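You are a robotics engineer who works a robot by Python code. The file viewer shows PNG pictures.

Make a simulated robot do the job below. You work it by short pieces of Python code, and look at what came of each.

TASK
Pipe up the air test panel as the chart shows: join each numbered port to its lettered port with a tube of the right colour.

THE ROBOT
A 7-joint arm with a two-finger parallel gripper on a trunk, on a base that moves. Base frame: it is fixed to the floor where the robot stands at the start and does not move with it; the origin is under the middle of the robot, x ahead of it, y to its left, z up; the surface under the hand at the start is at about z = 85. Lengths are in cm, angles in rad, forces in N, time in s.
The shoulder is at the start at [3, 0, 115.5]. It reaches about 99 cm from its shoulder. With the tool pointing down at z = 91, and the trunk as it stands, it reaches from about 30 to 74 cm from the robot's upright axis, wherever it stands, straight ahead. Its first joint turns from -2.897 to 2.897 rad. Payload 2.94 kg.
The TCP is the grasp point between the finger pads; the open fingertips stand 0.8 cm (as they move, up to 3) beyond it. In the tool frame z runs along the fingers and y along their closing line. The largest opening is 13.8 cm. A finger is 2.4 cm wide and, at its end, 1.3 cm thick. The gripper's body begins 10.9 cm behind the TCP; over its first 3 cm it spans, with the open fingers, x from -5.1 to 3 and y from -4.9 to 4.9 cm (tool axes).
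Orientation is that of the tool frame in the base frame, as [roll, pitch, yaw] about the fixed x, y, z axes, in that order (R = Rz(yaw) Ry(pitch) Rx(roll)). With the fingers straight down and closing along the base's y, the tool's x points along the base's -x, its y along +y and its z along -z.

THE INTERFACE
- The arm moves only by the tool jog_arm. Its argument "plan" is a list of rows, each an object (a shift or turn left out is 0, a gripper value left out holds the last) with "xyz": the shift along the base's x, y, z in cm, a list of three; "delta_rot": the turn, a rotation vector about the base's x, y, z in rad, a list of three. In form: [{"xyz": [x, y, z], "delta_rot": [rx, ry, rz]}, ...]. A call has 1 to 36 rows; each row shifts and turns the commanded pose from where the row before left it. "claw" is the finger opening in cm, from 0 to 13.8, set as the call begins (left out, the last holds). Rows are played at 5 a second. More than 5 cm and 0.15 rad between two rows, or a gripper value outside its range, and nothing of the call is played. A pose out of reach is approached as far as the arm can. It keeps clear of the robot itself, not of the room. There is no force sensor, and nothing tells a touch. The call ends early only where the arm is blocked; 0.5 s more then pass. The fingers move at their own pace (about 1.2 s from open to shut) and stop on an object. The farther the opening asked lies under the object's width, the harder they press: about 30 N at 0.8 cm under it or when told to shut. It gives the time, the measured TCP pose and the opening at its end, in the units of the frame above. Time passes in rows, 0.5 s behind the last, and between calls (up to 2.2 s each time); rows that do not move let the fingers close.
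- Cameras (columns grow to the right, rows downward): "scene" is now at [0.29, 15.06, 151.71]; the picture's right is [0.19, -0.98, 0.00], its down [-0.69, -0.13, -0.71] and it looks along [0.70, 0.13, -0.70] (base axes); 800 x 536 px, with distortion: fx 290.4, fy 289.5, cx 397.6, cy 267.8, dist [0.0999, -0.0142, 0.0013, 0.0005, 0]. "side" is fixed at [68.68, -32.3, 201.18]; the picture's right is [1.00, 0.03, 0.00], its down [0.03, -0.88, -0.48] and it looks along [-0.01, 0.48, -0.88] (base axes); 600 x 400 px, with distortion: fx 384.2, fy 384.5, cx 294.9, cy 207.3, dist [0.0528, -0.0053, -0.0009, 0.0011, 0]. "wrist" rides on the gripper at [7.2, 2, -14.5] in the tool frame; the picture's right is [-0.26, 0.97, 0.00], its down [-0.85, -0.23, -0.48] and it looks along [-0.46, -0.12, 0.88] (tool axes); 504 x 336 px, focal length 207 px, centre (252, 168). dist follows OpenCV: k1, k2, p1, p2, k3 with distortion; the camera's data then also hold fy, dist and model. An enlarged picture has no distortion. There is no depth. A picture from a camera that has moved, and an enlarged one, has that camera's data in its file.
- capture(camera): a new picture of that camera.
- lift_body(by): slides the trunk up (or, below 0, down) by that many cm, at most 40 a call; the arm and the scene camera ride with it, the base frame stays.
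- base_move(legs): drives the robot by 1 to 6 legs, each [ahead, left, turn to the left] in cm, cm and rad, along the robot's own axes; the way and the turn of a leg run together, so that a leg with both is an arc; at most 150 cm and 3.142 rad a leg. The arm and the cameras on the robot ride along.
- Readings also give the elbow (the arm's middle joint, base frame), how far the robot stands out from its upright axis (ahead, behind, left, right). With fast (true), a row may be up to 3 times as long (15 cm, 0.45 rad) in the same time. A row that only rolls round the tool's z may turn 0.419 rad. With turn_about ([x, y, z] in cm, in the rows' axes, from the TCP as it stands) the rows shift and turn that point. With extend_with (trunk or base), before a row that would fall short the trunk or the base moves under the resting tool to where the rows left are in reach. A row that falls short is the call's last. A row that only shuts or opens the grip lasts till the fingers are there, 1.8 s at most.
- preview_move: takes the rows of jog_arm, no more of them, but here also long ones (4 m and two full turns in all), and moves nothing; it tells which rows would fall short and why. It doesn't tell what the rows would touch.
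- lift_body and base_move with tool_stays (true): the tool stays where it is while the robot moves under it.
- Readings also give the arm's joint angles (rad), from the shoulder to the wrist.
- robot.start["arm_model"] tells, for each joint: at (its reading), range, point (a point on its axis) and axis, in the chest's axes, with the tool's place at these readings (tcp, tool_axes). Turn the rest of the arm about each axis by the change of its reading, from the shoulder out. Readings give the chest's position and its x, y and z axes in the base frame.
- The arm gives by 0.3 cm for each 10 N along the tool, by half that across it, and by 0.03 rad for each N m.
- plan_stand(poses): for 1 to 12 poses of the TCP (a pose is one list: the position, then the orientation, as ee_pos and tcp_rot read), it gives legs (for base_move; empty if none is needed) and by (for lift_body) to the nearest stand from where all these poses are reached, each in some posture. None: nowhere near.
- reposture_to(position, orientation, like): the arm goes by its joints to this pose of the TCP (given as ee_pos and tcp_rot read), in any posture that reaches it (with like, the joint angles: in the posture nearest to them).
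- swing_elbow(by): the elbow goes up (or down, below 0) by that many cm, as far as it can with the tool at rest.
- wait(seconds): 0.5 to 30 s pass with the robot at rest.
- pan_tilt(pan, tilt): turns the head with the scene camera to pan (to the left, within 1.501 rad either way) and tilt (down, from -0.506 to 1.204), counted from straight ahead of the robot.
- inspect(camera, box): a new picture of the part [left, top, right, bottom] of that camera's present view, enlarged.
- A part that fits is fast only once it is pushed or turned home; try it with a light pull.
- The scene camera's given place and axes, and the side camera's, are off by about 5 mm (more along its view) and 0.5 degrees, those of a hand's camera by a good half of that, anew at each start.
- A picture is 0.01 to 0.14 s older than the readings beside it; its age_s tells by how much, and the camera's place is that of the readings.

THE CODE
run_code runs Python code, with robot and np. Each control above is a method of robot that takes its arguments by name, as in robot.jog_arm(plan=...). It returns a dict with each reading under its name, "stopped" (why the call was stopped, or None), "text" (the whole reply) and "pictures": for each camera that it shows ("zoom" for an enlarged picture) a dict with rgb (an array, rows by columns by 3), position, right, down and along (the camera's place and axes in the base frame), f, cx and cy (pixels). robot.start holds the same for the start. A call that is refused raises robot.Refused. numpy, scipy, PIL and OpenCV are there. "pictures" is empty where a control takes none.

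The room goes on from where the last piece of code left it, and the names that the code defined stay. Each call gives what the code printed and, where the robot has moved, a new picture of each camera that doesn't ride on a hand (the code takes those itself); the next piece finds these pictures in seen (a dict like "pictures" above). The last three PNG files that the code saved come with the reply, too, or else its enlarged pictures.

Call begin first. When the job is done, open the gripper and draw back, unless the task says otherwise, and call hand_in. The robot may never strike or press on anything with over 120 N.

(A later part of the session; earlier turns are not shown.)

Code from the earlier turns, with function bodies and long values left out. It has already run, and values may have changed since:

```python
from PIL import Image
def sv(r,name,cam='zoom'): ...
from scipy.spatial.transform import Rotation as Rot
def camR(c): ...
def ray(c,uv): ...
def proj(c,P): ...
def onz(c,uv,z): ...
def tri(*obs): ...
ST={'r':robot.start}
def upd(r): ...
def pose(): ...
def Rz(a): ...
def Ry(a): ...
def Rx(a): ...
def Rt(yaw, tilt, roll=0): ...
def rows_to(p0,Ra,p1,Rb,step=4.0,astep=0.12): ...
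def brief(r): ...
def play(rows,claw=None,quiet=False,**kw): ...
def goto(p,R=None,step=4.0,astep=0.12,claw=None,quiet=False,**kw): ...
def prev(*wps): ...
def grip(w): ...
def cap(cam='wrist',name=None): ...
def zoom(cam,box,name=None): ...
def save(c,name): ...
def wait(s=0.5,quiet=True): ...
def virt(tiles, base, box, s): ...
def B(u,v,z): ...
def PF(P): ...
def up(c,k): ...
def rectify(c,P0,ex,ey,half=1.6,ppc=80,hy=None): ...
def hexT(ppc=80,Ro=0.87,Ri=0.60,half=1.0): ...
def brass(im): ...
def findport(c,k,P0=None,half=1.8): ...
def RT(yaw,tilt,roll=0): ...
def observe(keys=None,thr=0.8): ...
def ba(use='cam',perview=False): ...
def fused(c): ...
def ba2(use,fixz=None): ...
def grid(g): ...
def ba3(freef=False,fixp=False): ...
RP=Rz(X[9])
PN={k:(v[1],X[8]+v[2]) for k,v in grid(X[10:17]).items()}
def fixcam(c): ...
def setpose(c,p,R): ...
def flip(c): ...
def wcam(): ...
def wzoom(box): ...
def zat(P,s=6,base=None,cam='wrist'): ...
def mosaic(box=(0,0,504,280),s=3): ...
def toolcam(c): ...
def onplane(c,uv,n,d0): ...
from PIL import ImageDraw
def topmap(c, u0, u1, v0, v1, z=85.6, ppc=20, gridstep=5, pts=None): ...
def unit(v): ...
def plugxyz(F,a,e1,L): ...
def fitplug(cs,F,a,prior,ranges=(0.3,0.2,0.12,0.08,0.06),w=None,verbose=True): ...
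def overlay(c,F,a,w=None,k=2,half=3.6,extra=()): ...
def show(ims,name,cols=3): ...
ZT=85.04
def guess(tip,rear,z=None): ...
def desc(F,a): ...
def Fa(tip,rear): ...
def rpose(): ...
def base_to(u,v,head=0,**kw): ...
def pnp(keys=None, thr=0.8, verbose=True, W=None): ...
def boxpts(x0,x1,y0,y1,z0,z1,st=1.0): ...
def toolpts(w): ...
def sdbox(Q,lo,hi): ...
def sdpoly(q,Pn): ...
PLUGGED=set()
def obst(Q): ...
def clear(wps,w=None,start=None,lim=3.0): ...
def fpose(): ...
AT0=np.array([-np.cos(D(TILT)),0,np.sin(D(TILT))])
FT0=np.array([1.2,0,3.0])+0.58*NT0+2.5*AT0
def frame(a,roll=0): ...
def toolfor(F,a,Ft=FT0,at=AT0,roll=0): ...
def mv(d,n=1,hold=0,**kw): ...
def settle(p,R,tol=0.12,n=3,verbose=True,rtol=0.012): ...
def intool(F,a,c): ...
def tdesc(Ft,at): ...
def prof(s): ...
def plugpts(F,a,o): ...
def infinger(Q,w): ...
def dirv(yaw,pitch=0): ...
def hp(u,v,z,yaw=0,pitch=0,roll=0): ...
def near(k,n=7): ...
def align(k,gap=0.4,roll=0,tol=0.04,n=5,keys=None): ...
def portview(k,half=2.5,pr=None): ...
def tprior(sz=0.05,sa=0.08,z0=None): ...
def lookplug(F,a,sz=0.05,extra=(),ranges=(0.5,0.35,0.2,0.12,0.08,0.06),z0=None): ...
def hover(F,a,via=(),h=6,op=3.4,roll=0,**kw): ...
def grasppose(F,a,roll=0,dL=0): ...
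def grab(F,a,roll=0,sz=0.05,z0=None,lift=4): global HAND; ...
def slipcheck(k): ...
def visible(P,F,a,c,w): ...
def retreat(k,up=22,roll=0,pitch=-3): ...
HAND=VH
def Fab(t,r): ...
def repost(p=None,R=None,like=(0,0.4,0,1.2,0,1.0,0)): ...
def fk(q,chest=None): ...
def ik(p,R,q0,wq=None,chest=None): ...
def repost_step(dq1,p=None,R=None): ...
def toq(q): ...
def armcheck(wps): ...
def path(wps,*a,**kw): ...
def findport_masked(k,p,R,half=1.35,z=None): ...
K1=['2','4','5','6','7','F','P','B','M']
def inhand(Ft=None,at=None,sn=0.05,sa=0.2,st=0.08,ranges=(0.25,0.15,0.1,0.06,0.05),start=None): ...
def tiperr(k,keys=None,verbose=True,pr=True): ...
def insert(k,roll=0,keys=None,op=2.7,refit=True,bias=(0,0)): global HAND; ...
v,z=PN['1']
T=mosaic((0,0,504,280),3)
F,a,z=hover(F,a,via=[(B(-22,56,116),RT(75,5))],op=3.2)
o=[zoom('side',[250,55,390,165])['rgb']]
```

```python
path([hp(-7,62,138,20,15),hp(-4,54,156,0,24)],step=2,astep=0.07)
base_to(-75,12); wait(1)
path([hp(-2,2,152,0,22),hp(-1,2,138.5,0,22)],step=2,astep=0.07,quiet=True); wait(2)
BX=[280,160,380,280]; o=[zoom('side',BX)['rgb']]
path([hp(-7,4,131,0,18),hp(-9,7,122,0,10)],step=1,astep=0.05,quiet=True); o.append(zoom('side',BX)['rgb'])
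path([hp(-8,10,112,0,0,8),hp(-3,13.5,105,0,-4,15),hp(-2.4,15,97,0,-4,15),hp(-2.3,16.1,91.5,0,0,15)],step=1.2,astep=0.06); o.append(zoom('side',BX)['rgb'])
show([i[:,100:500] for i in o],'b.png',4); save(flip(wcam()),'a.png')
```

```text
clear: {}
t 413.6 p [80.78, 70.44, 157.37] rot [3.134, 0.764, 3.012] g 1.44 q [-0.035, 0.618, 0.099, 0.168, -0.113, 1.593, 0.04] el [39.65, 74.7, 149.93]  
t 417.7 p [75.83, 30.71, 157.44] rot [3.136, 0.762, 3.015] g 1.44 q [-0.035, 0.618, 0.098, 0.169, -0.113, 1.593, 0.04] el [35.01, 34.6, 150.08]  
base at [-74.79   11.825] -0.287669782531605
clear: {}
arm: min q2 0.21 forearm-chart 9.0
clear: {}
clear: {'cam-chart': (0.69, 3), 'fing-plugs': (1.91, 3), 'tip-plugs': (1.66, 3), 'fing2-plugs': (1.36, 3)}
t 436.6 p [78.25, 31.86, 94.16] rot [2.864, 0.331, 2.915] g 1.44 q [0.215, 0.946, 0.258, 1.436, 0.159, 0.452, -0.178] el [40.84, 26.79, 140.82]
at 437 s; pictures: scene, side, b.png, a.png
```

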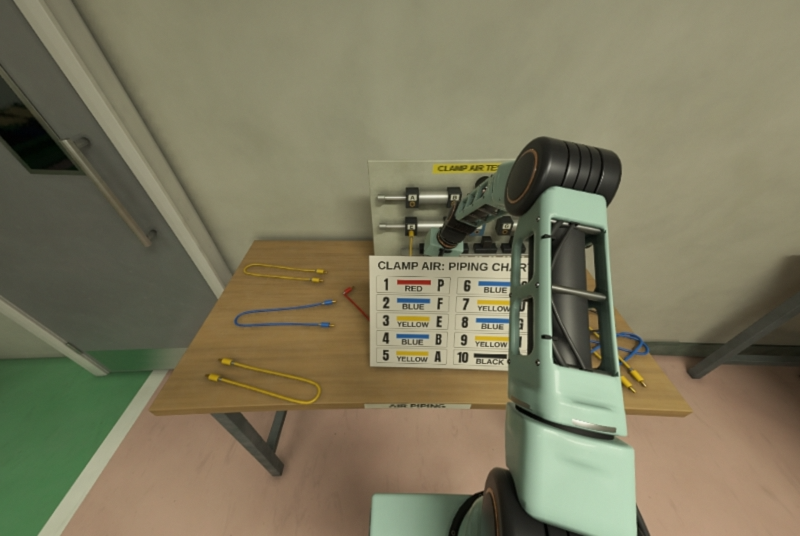

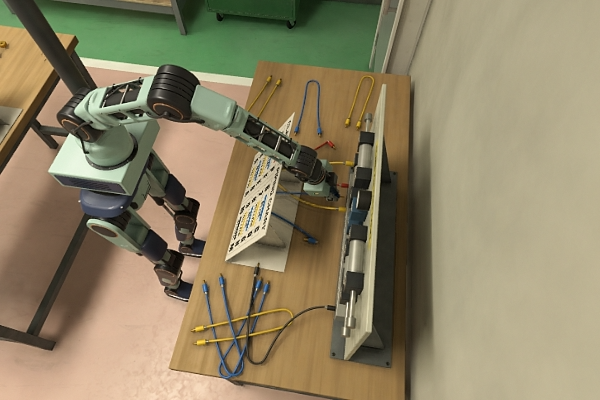

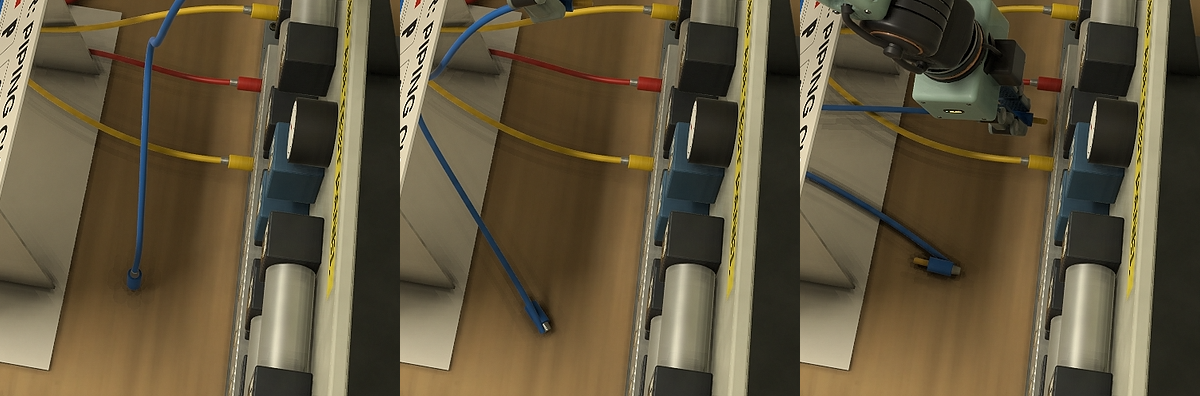

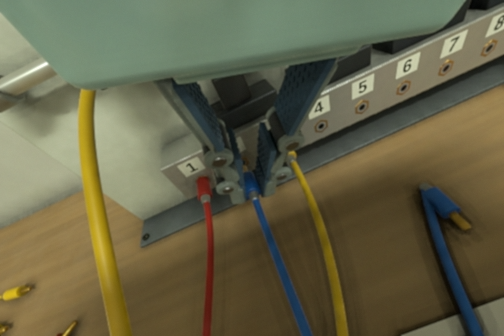

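```python
insert('2',roll=15,keys=['4','5','6','7','8','9','F','P'],op=2.5)
retreat('2',21,roll=15)
path([(B(-10,2,118),RT(0,5))],claw=13.8,quiet=True); wait(0.5)
T=mosaic((84,0,420,224),3); topmap(T,-22,2,-16,26,z=85.5,ppc=20,gridstep=2).save('b.png')
```

```text
fit n 50 med err 0.007 out 0 sd [0.027 0.011 0.052 0.007 0.007]
Ft [-1.4   0.01  3.33] tilt 19.2 yaw 0.6 tip [-2.72  0.02  3.79]
  tip [-0.3   0.04  0.03] y-0.1 p0.6 n 3 tries 1 port seen at [ 0.    0.01 -0.01] 0.99
  tip [ 0.09 -0.01  0.01] y-0.1 p0.5 n 3   lag -0.09
  tip [ 0.32 -0.03 -0.01] y-0.1 p0.5 n 3   lag -0.02
  tip [ 0.88 -0.01  0.  ] y0.0 p0.2 n 3   lag 0.22 slip 0.04
  tip [ 1.03  0.01 -0.03] y0.2 p-0.1 n 3   lag 0.52 slip 0.04
  tip [ 1.4   0.   -0.04] y0.1 p-0.3 n 3   lag 0.50 slip 0.05
  tip [ 1.42 -0.   -0.02] y-0.1 p0.5 n 3   pull test: moved 0.03
PLUGGED ['1', '10', '2', '3', 'E']
clear: {'tip-panel': (1.46, 0)}
clear: {}
at 448 s; pictures: scene, side, a.png, b.png
```

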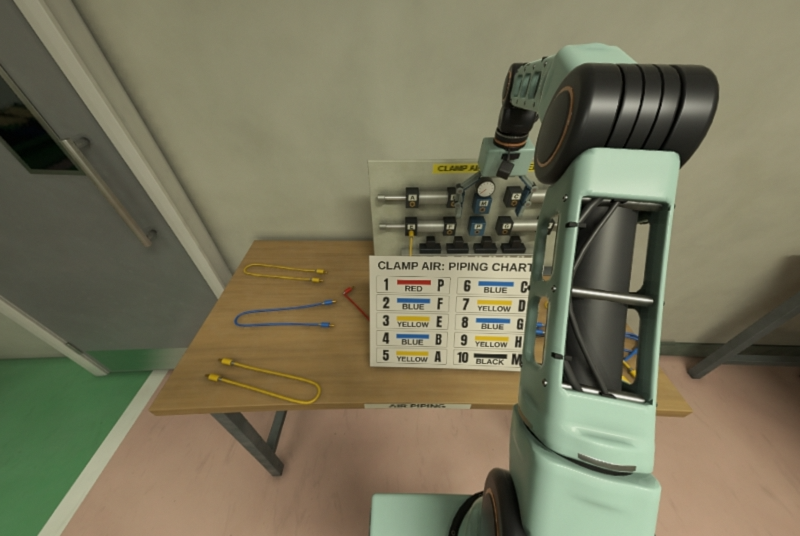

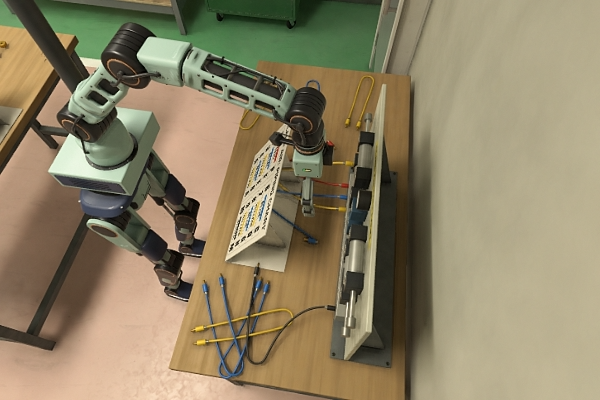

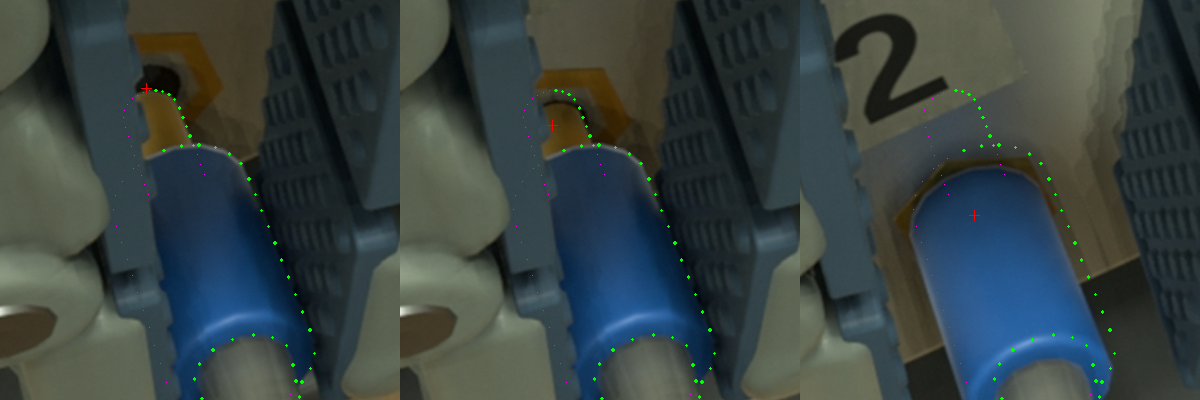

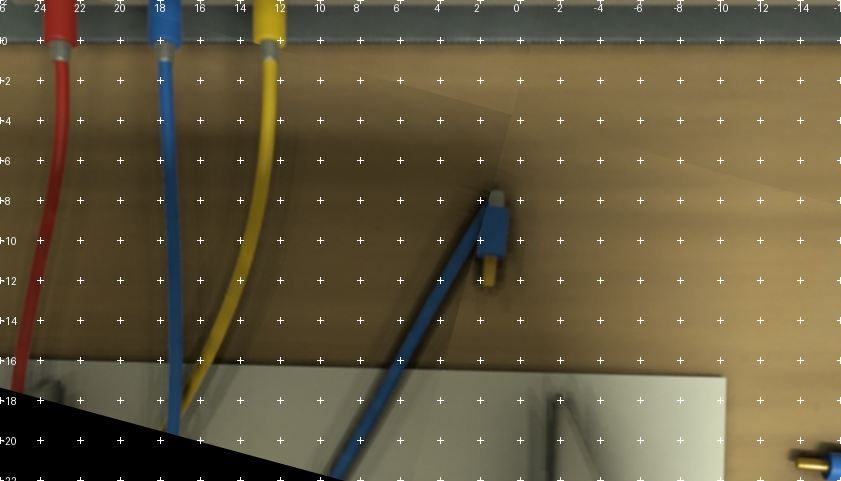

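```python
def pinch(u,v,yaw,zc=ZT+0.3,op=1.8,via=(),h=14):
    R=RT(yaw,0); p=B(u,v,zc-0.2+3.0)
    path(list(via)+[(p+[0,0,h],R),(p+[0,0,2.5],R)],claw=op,step=2.5,quiet=True); settle(p+[0,0,2.5],R,verbose=False)
    return p,R
p,R=pinch(-13.2,4.45,150,via=[(B(-11,3,120),RT(60,0)),(B(-11.5,3.5,114),RT(150,0))])
z=zat(B(-12,3.5,85.4),4); I=Image.fromarray(z['rgb']); d=ImageDraw.Draw(I)
for s in (-1,1):
    q=[tuple(proj(z,p+R@np.array([x,s*y,2.8]))) for x,y in [(-1.2,.9),(1.2,.9),(1.2,2.2),(-1.2,2.2),(-1.2,.9)]]; d.line(q,fill=(0,255,0))
I.save('a.png'); brief(ST['r'])
```

```text
clear: {'body-chart': (1.49, 3)}
t 457.1 p [68.81, 21.94, 90.76] rot [3.134, -0.006, -0.647] g 1.81 q [0.401, 1.035, 0.464, 1.361, -0.539, 0.869, -2.405] el [40.22, 21.58, 138.22]
at 457 s; pictures: scene, side, a.png
```

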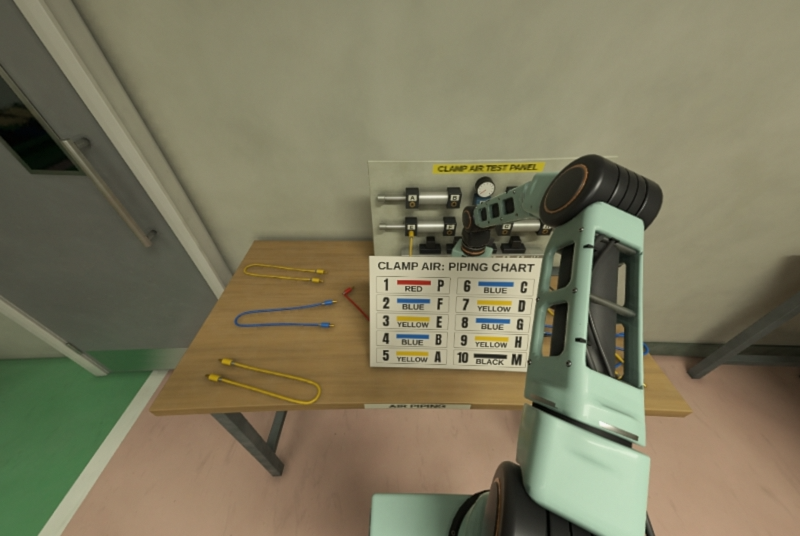

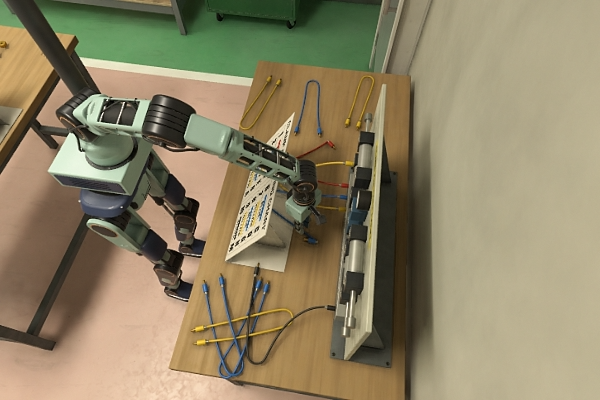

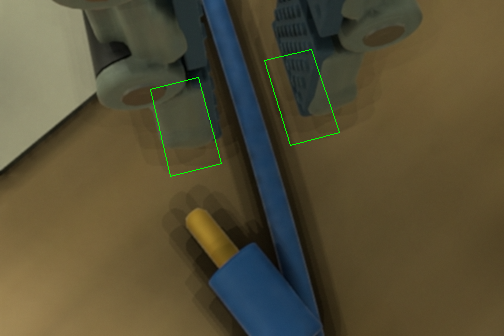

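```python
path([(p+[0,0,0.05],R)],step=1,quiet=True,check=None); settle(p+[0,0,0.05],R,n=1); grip(0.2)
mv((2.5,-1.5,7),6,3); 
o=[zat(B(-8,1,90),2.5)['rgb'],zat(B(-8,1,90),7,cam='side')['rgb']]; show(o,'a.png'); brief(ST['r'])
```

```text
err [ 0.14 -0.09  0.05] [ 0. -1.  1.]; err [ 0.1  -0.09  0.04] [-1. -0.  1.];
t 459.5 p [68.74, 21.99, 88.19] rot [-3.132, 0.003, -0.649] g 0.48 q [0.407, 1.082, 0.459, 1.354, -0.546, 0.831, -2.412] el [40.89, 21.14, 137.08]  
t 461.5 p [71.05, 20.25, 95.18] rot [-3.134, 0.003, -0.649] g 0.48 q [0.424, 1.031, 0.504, 1.227, -0.503, 1.005, -2.484] el [39.82, 21.11, 138.59]
at 462 s; pictures: scene, side, a.png
```

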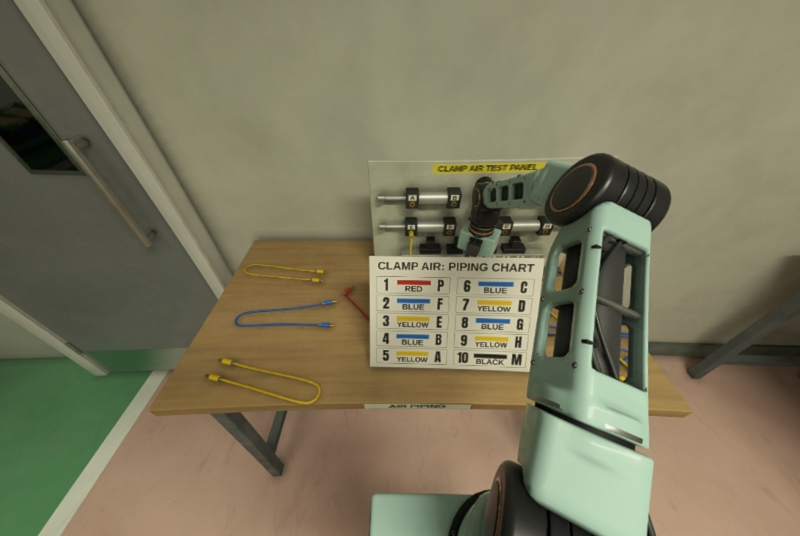

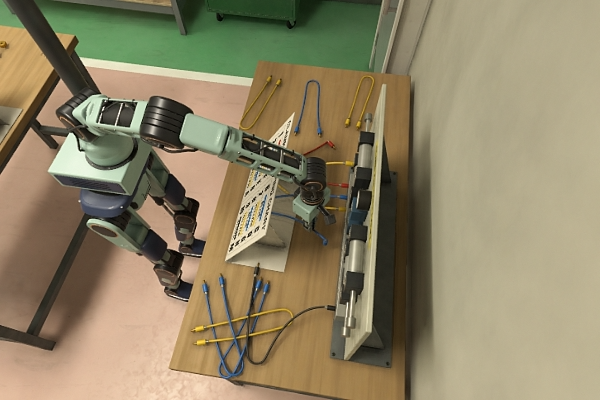

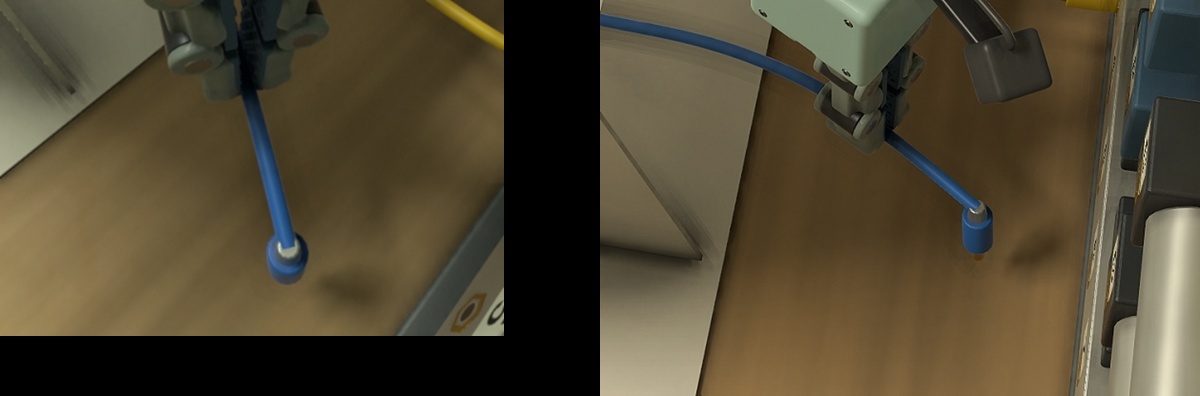

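```python
def rel(*ds,step=0.7,**kw):
    p,R=pose(); w=[]
    for d in ds: p=p+RP@np.array(d,float); w.append((p,R))
    return path(w,step=step,quiet=True,**kw)
rel((-0.2,-3.5,0)); wait(1.5)
rel((0,0,-1.6),(-1.6,2.0,-1.2),(-1.2,1.5,-2.0),(-0.5,0.8,-1.9),check=None)
grip(1.8); rel((0,0,6),step=1.5,check=None)
z=zat(B(-7,-1,85.7),3); save(z,'a.png')
```

```text
clear: {'cam-panel': (1.55, 0)}
t 472.2 p [67.71, 21.34, 88.48] rot [-3.134, 0.003, -0.649] g 1.74 q [0.426, 1.058, 0.457, 1.398, -0.546, 0.813, -2.416] el [40.03, 20.75, 137.57]
at 473 s; pictures: scene, side, a.png
```

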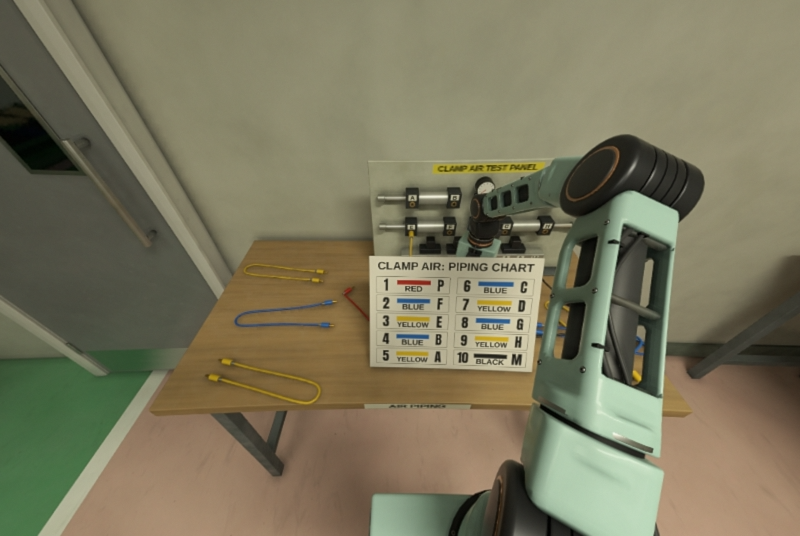

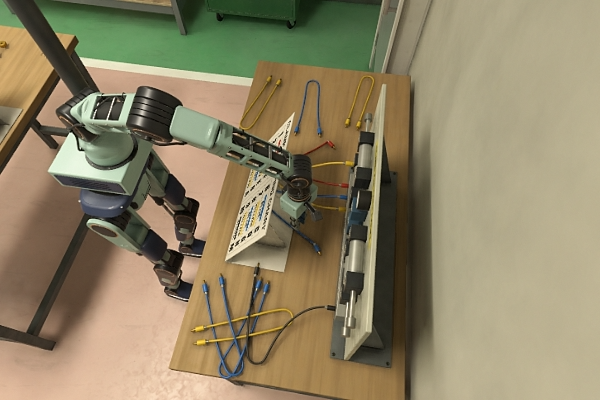

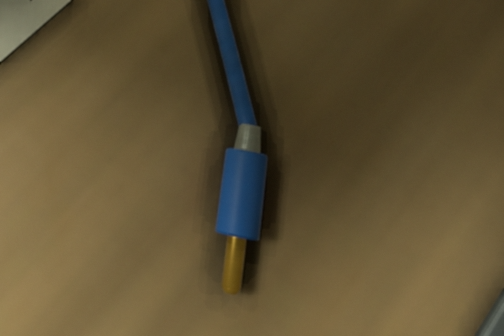

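```python
F,a=Fab(onz(z,(232,292),85.74),onz(z,(249,126),85.74)); F,a,z=lookplug(F,a)
path([(B(-10,0,108),RT(150,0)),(B(-10,-1,110),RT(50,0)),(B(-9,-1,110),RT(-50,5))],step=3,quiet=True,claw=3.0)
F,a,z=hover(F,a,op=3.0); print(armcheck([grasppose(F,a)])); clear([grasppose(F,a)])
grab(F,a)
path([hp(-5,0,96,-48),hp(-5,2,106,-45),hp(-2.6,8.5,104.1,0)],step=1.5,astep=0.07)
save(flip(wcam()),'b.png')
```

```text
fit n 73 med err 0.004 out 0 sd [0.006 0.009 0.048 0.014 0.02 ]
   F [-6.8  -1.87 85.76] yaw -54.6 pitch -0.5
clear: {'body-chart': (0.83, 0), 'cam-panel': (0.83, 0)}
clear: {}
fit n 79 med err 0.004 out 0 sd [0.012 0.028 0.04  0.004 0.007]
   F [-6.89 -1.83 85.77] yaw -54.5 pitch 0.8
(np.float64(1.0292928535693462), np.float64(1.7821421453828128))
clear: {'wrist-chart': (0.78, 0), 'tip-table': (0.12, 0), 'fing2-table': (2.29, 0)}
fit n 77 med err 0.007 out 2 sd [0.015 0.036 0.039 0.004 0.006]
   F [-6.9  -1.85 85.74] yaw -54.5 pitch 0.3
fit n 77 med err 0.007 out 2 sd [0.015 0.039 0.038 0.004 0.006]
   F [-7.   -1.87 85.77] yaw -54.5 pitch 0.4
   before closing Ft [-1.28 -0.16  3.26] tilt 20.3 yaw -0.0
   grip 1.41
fit n 49 med err 0.009 out 1 sd [0.029 0.016 0.053 0.008 0.008]
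Ft [-1.34  0.    3.32] tilt 21.2 yaw 0.5 tip [-2.65  0.01  3.82]
clear: {}
t 495.0 p [77.18, 25.29, 106.83] rot [3.136, 0.369, 3.006] g 1.41 q [0.126, 0.698, 0.113, 1.44, -0.087, 0.641, 0.016] el [36.39, 30.46, 147.64]
at 495 s; pictures: scene, side, a.png, b.png
```

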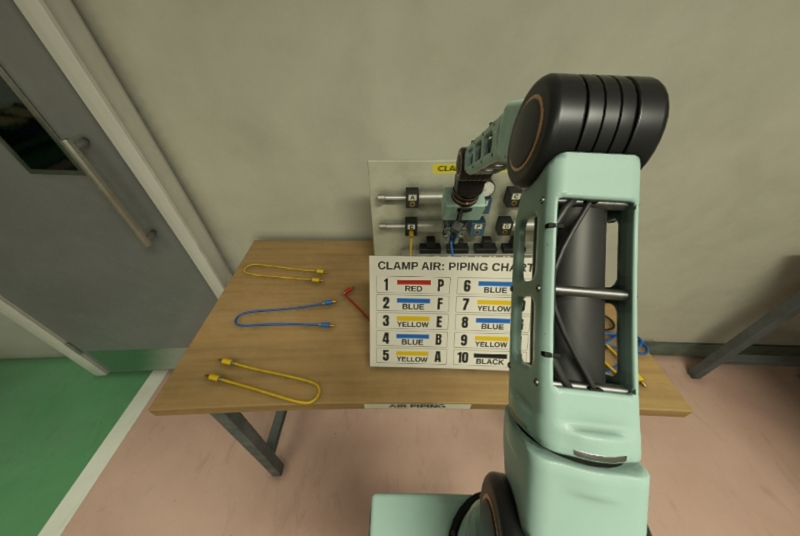

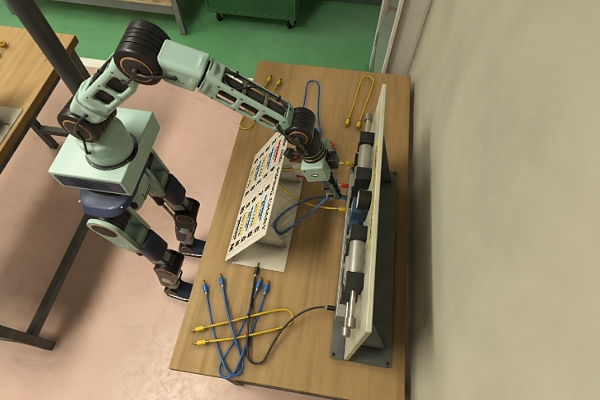

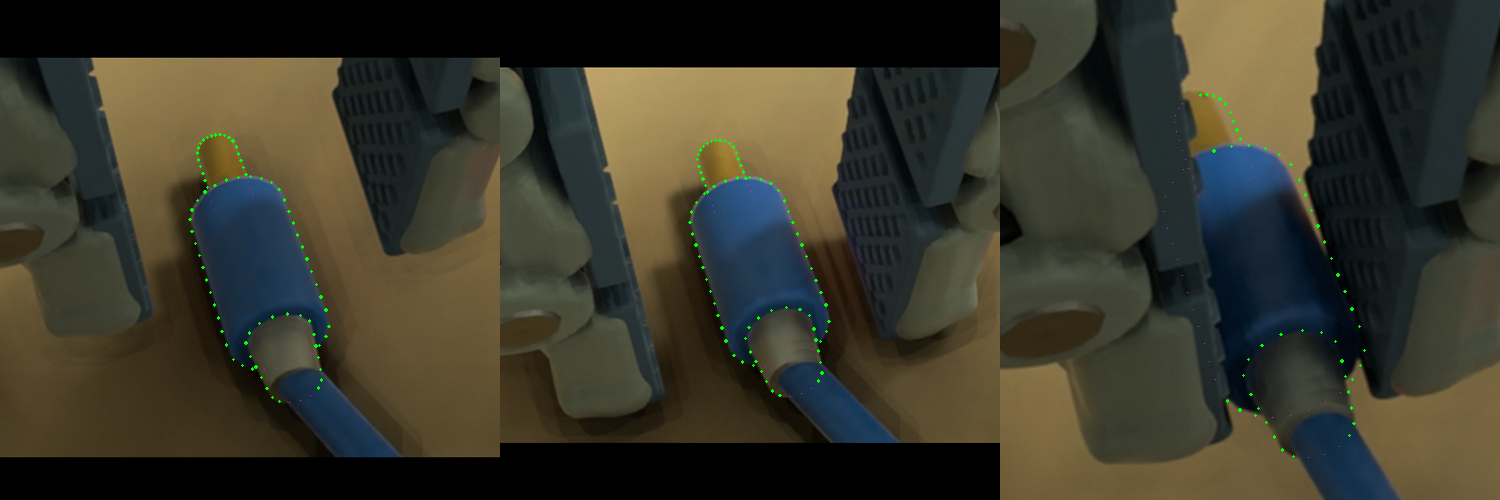

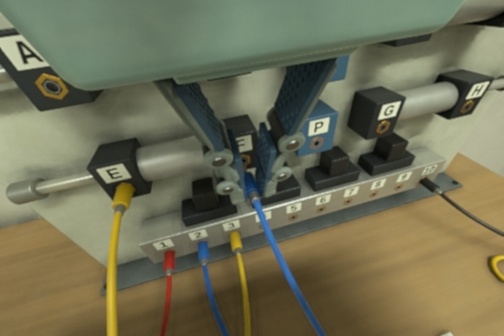

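```python
BX=[250,140,370,260]; o=[zoom('side',BX)['rgb']]
path([hp(-4,12,112,-20),hp(-4,19,118,-35),hp(-5,14,111,-35),hp(-3,8.5,105,-25),hp(-2.4,8.5,104.1,0)],step=1.5,astep=0.07)
o.append(zoom('side',BX)['rgb']); show([i[:,100:500] for i in o]+[flip(wcam())['rgb']],'b.png')
```

```text
clear: {}
t 501.8 p [77.38, 24.83, 106.42] rot [-3.141, 0.371, 3.014] g 1.41 q [0.15, 0.709, 0.143, 1.433, -0.12, 0.635, 0.023] el [36.49, 29.81, 147.45]
at 502 s; pictures: scene, side, b.png
```

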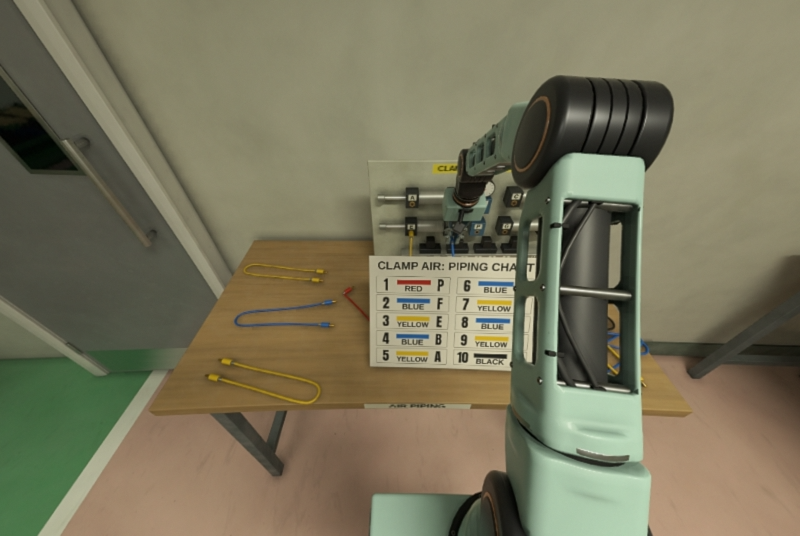

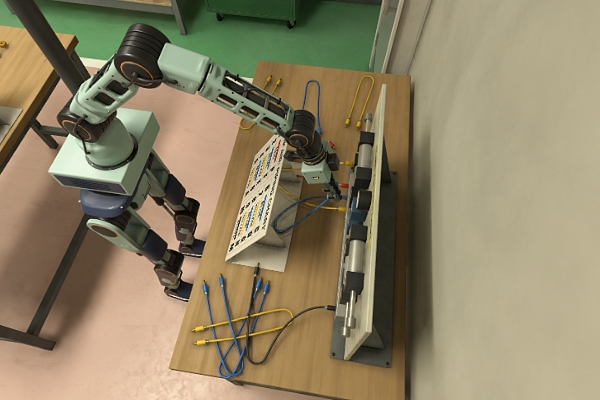

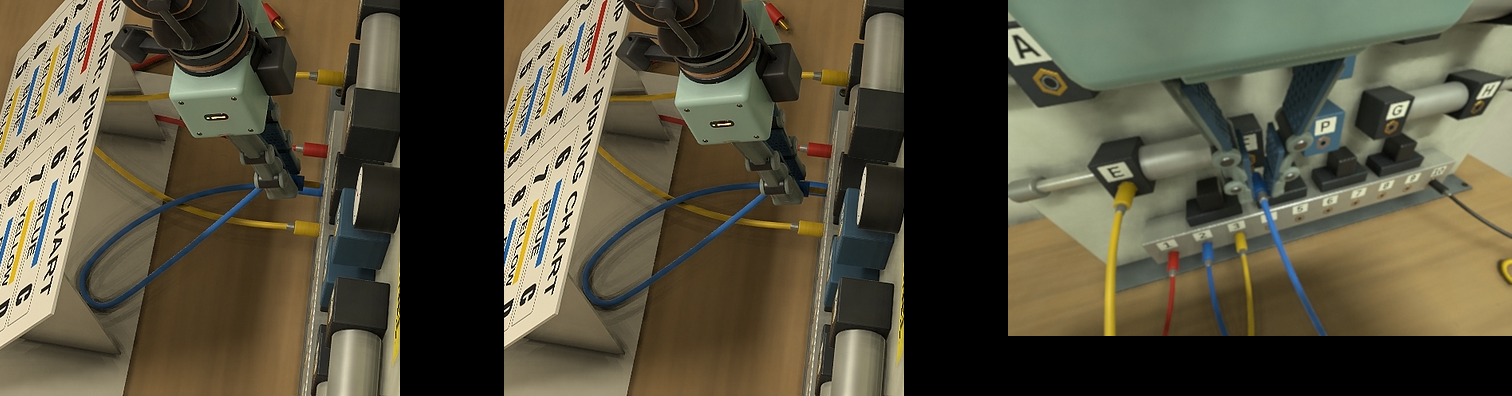

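```python
insert('F',keys=['A','P','G','H','5','6','7','8','C'])
retreat('F',14)
path([(B(-12,8,126),RT(0,10))],claw=13.8,quiet=True); wait(0.5)
save(mosaic((84,0,420,224),3),'b.png'); save(zoom('side',[280,140,380,250]),'c.png')
```

```text
fit n 49 med err 0.011 out 0 sd [0.028 0.011 0.053 0.008 0.008]
Ft [-1.37  0.06  3.3 ] tilt 19.8 yaw 1.4 tip [-2.69  0.09  3.78]
  tip [-0.27 -0.03  0.03] y-0.1 p0.1 n 8 tries 6 port seen at [0.   0.01 0.01] 0.98
  tip [ 0.01 -0.02 -0.06] y-0.2 p0.1 n 8   lag 0.02
  tip [0.29 0.01 0.02] y-0.1 p0.0 n 8   lag 0.04
  tip [0.83 0.02 0.02] y-0.1 p-0.4 n 8   lag 0.27 slip 0.06
  tip [ 0.96  0.04 -0.05] y-0.1 p-0.6 n 8   lag 0.59 slip 0.08
  tip [ 1.35  0.05 -0.08] y-0.1 p-0.8 n 8   lag 0.55 slip 0.07
  tip [ 1.35  0.05 -0.02] y0.0 p0.2 n 8   pull test: moved 0.00
PLUGGED ['1', '10', '2', '3', 'E', 'F']
clear: {'tip-panel': (1.4, 0)}
clear: {}
at 515 s; pictures: scene, side, a.png, b.png, c.png
```

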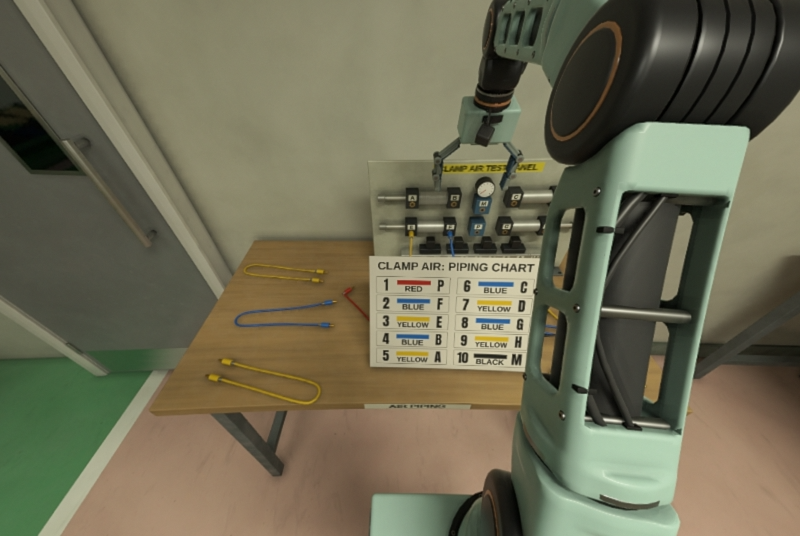

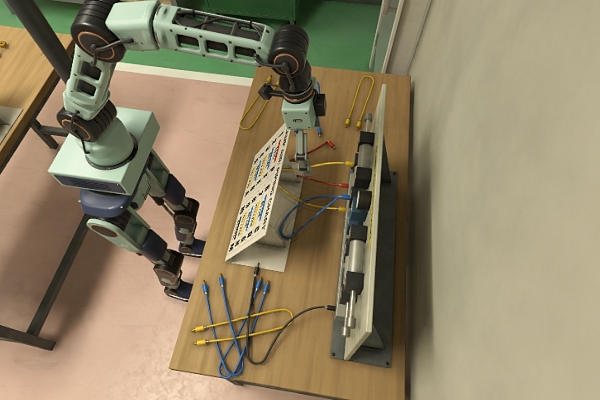

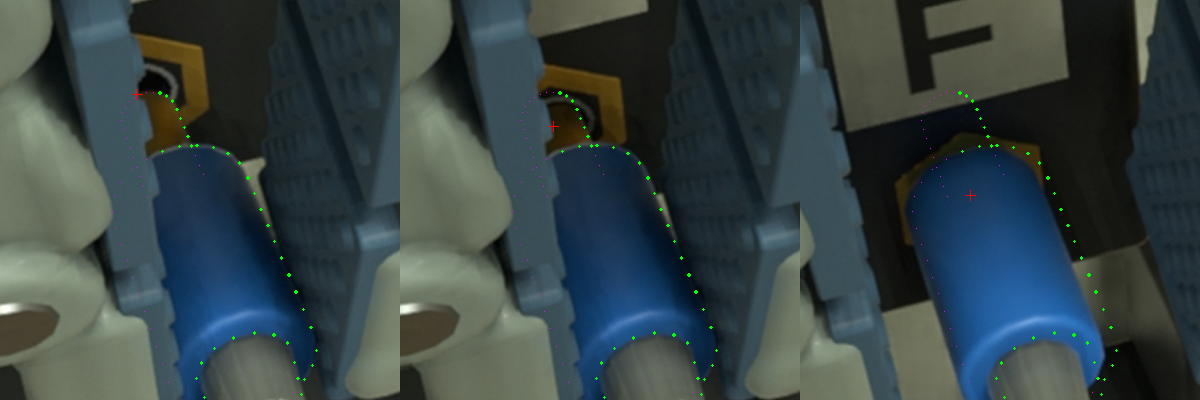

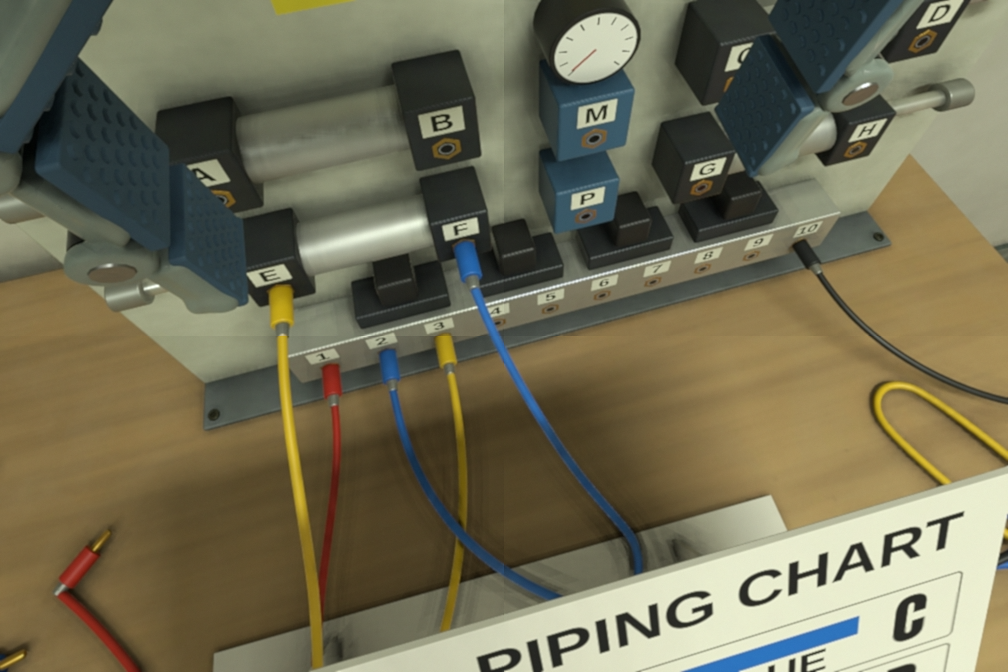

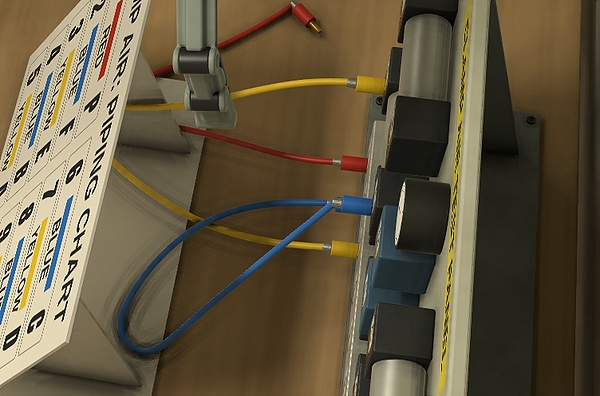

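```python
path([(B(-12,14,131),RT(0,10))],quiet=True)
base_to(-75,52)
path([(B(-17,52,118),RT(0,-5))],quiet=True); wait(0.5)
T=mosaic((84,0,420,280),3); topmap(T,-30,6,34,76,ppc=15).save('b.png')
```

```text
clear: {}
t 520.4 p [76.24, 71.2, 131.04] rot [3.138, 0.177, 3.007] g 13.77 q [0.065, 0.513, 0.195, 1.004, -0.113, 1.456, 0.103] el [36.69, 73.3, 152.34]  
base at [-74.793  52.18 ] -0.553466073302098
clear: {}
at 522 s; pictures: scene, side, b.png
```

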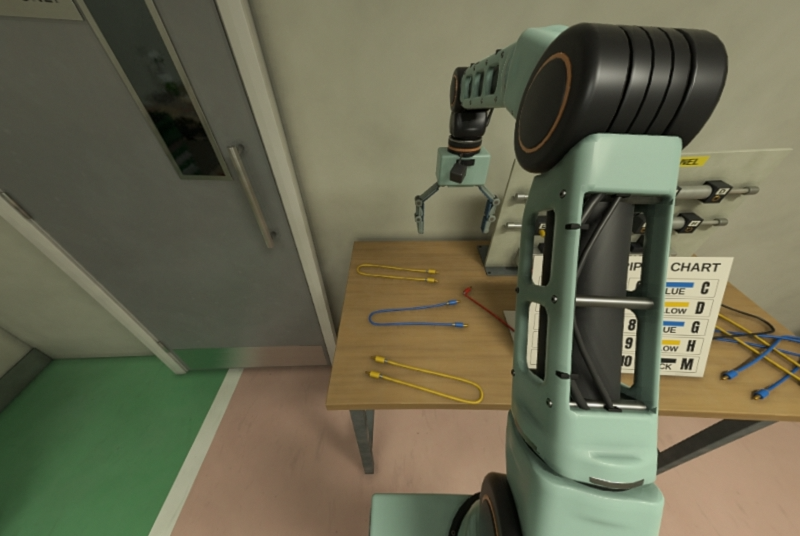

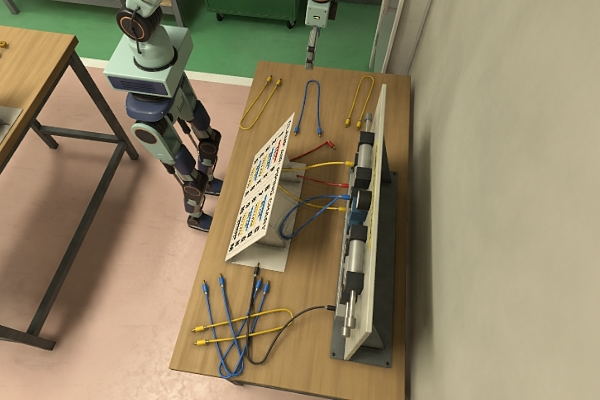

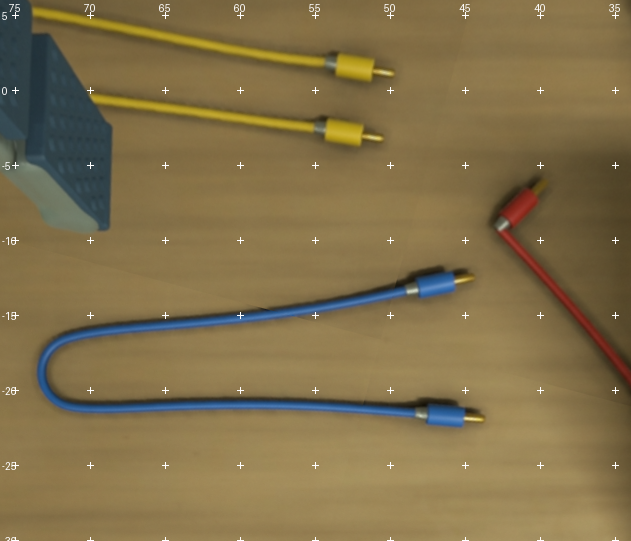

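```python
F,a=Fa((-12.4,44.4),(-13.3,48.9)); F,a,z=lookplug(F,a)
F,a,z=hover(F,a,via=[(B(-15,50,116),RT(-45,10))],op=3.2)
grab(F,a,lift=3)
path([hp(-12,48,100,-79),hp(-11,52,118,-65,10),hp(-8,52,138,-30,15),hp(-5,52,156,-10,27)],step=2.5,astep=0.08)
base_to(-75,-4); wait(1)
path([hp(-3,-14,150,-25,22),hp(-1,-12,138.2,-30,22)],step=2,astep=0.07,quiet=True); wait(2)
BX=[270,190,380,330]; o=[zoom('side',BX)['rgb']]
path([hp(-2,-5,135,-30,22),hp(-4,1,130,-30,20)],step=1,astep=0.05,quiet=True); o.append(zoom('side',BX)['rgb'])
path([hp(-5,7,122,-25,10)],step=1,astep=0.05,quiet=True); o.append(zoom('side',BX)['rgb'])
show([i[:,130:470] for i in o],'b.png',4)
```

```text
fit n 83 med err 0.008 out 0 sd [0.012 0.01  0.053 0.008 0.013]
   F [-12.73  45.86  85.88] yaw -79.5 pitch 3.7
clear: {}
fit n 79 med err 0.007 out 3 sd [0.006 0.033 0.041 0.003 0.007]
   F [-12.57  46.14  85.76] yaw -78.6 pitch 0.8
fit n 77 med err 0.008 out 1 sd [0.006 0.038 0.039 0.003 0.006]
   F [-12.61  46.12  85.74] yaw -78.6 pitch 0.6
fit n 77 med err 0.008 out 1 sd [0.006 0.042 0.038 0.003 0.006]
   F [-12.63  46.05  85.75] yaw -78.4 pitch 0.5
   before closing Ft [-1.35  0.    3.27] tilt 20.2 yaw 0.1
   grip 1.38
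fit n 51 med err 0.008 out 1 sd [0.028 0.011 0.053 0.006 0.006]
Ft [-1.39  0.01  3.29] tilt 19.6 yaw 0.1 tip [-2.71  0.01  3.76]
clear: {}
t 538.9 p [79.43, 69.01, 157.0] rot [3.135, 0.814, 2.836] g 1.38 q [-0.122, 0.356, -0.054, 0.682, -0.164, 1.309, 0.225] el [32.2, 76.1, 154.75]  
t 544.3 p [72.3, 13.59, 157.05] rot [3.136, 0.812, 2.831] g 1.38 q [-0.122, 0.356, -0.054, 0.686, -0.164, 1.307, 0.227] el [25.03, 21.02, 155.13]  
base at [-75.03   -3.349] -0.7268756352086045
clear: {}
clear: {}
clear: {}
at 557 s; pictures: scene, side, a.png, b.png
```

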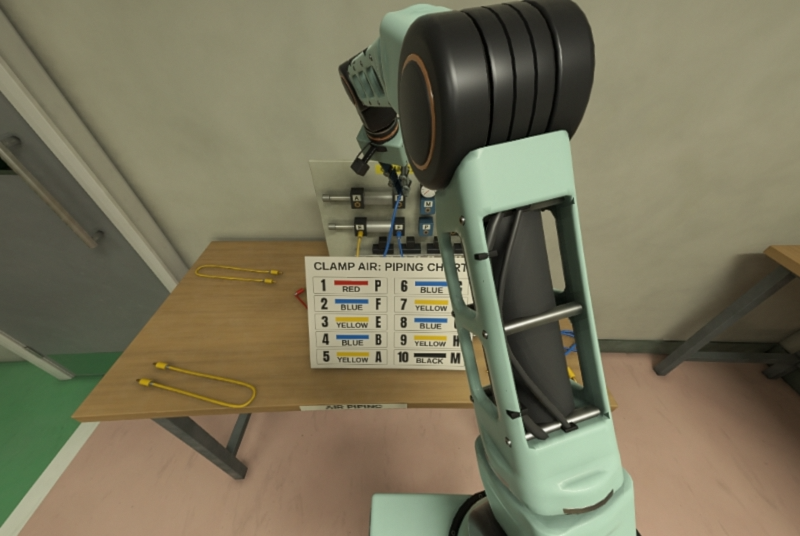

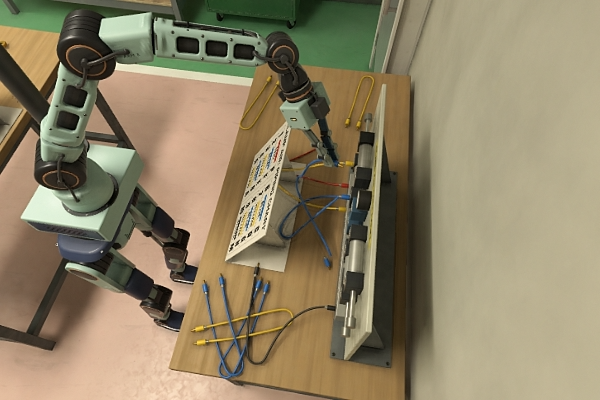

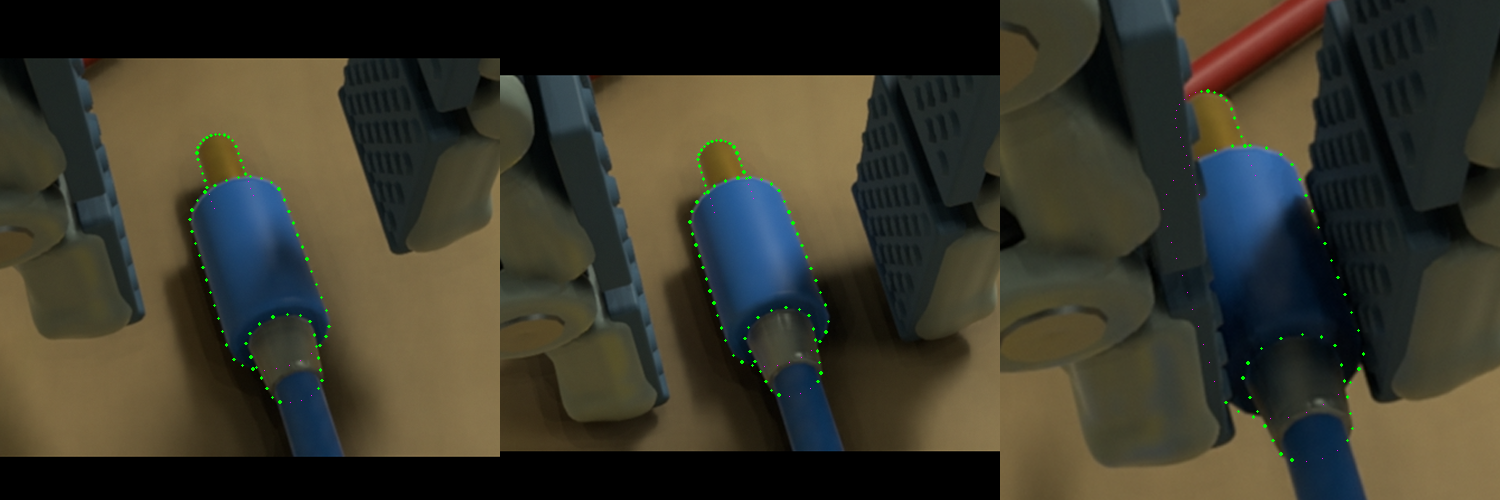

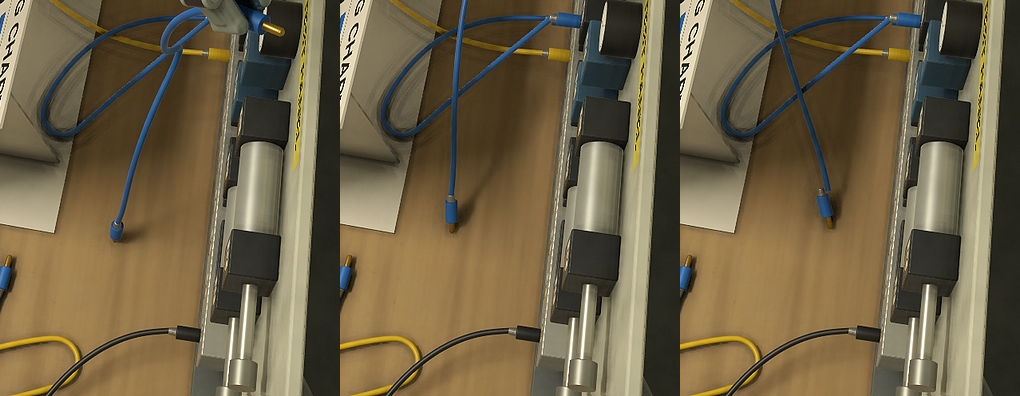

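```python
o=[zoom('side',BX)['rgb']]
path([hp(-5,6,113,-10,0,10),hp(-2.8,2,104,0,-4,25),hp(-2.5,3,97,0,-4,25),hp(-2.3,6.9,91.3,0,0,25)],step=1.2,astep=0.06); wait(0.5); o.append(zoom('side',BX)['rgb'])
show([i[:,100:500] for i in o]+[flip(wcam())['rgb']],'b.png',4)
```

```text
clear: {'cam-chart': (0.68, 3)}
t 566.7 p [77.27, 22.48, 93.6] rot [2.685, 0.313, 2.869] g 1.38 q [0.265, 1.012, 0.398, 1.419, 0.262, 0.438, -0.258] el [39.55, 9.85, 138.94]
at 567 s; pictures: scene, side, b.png
```

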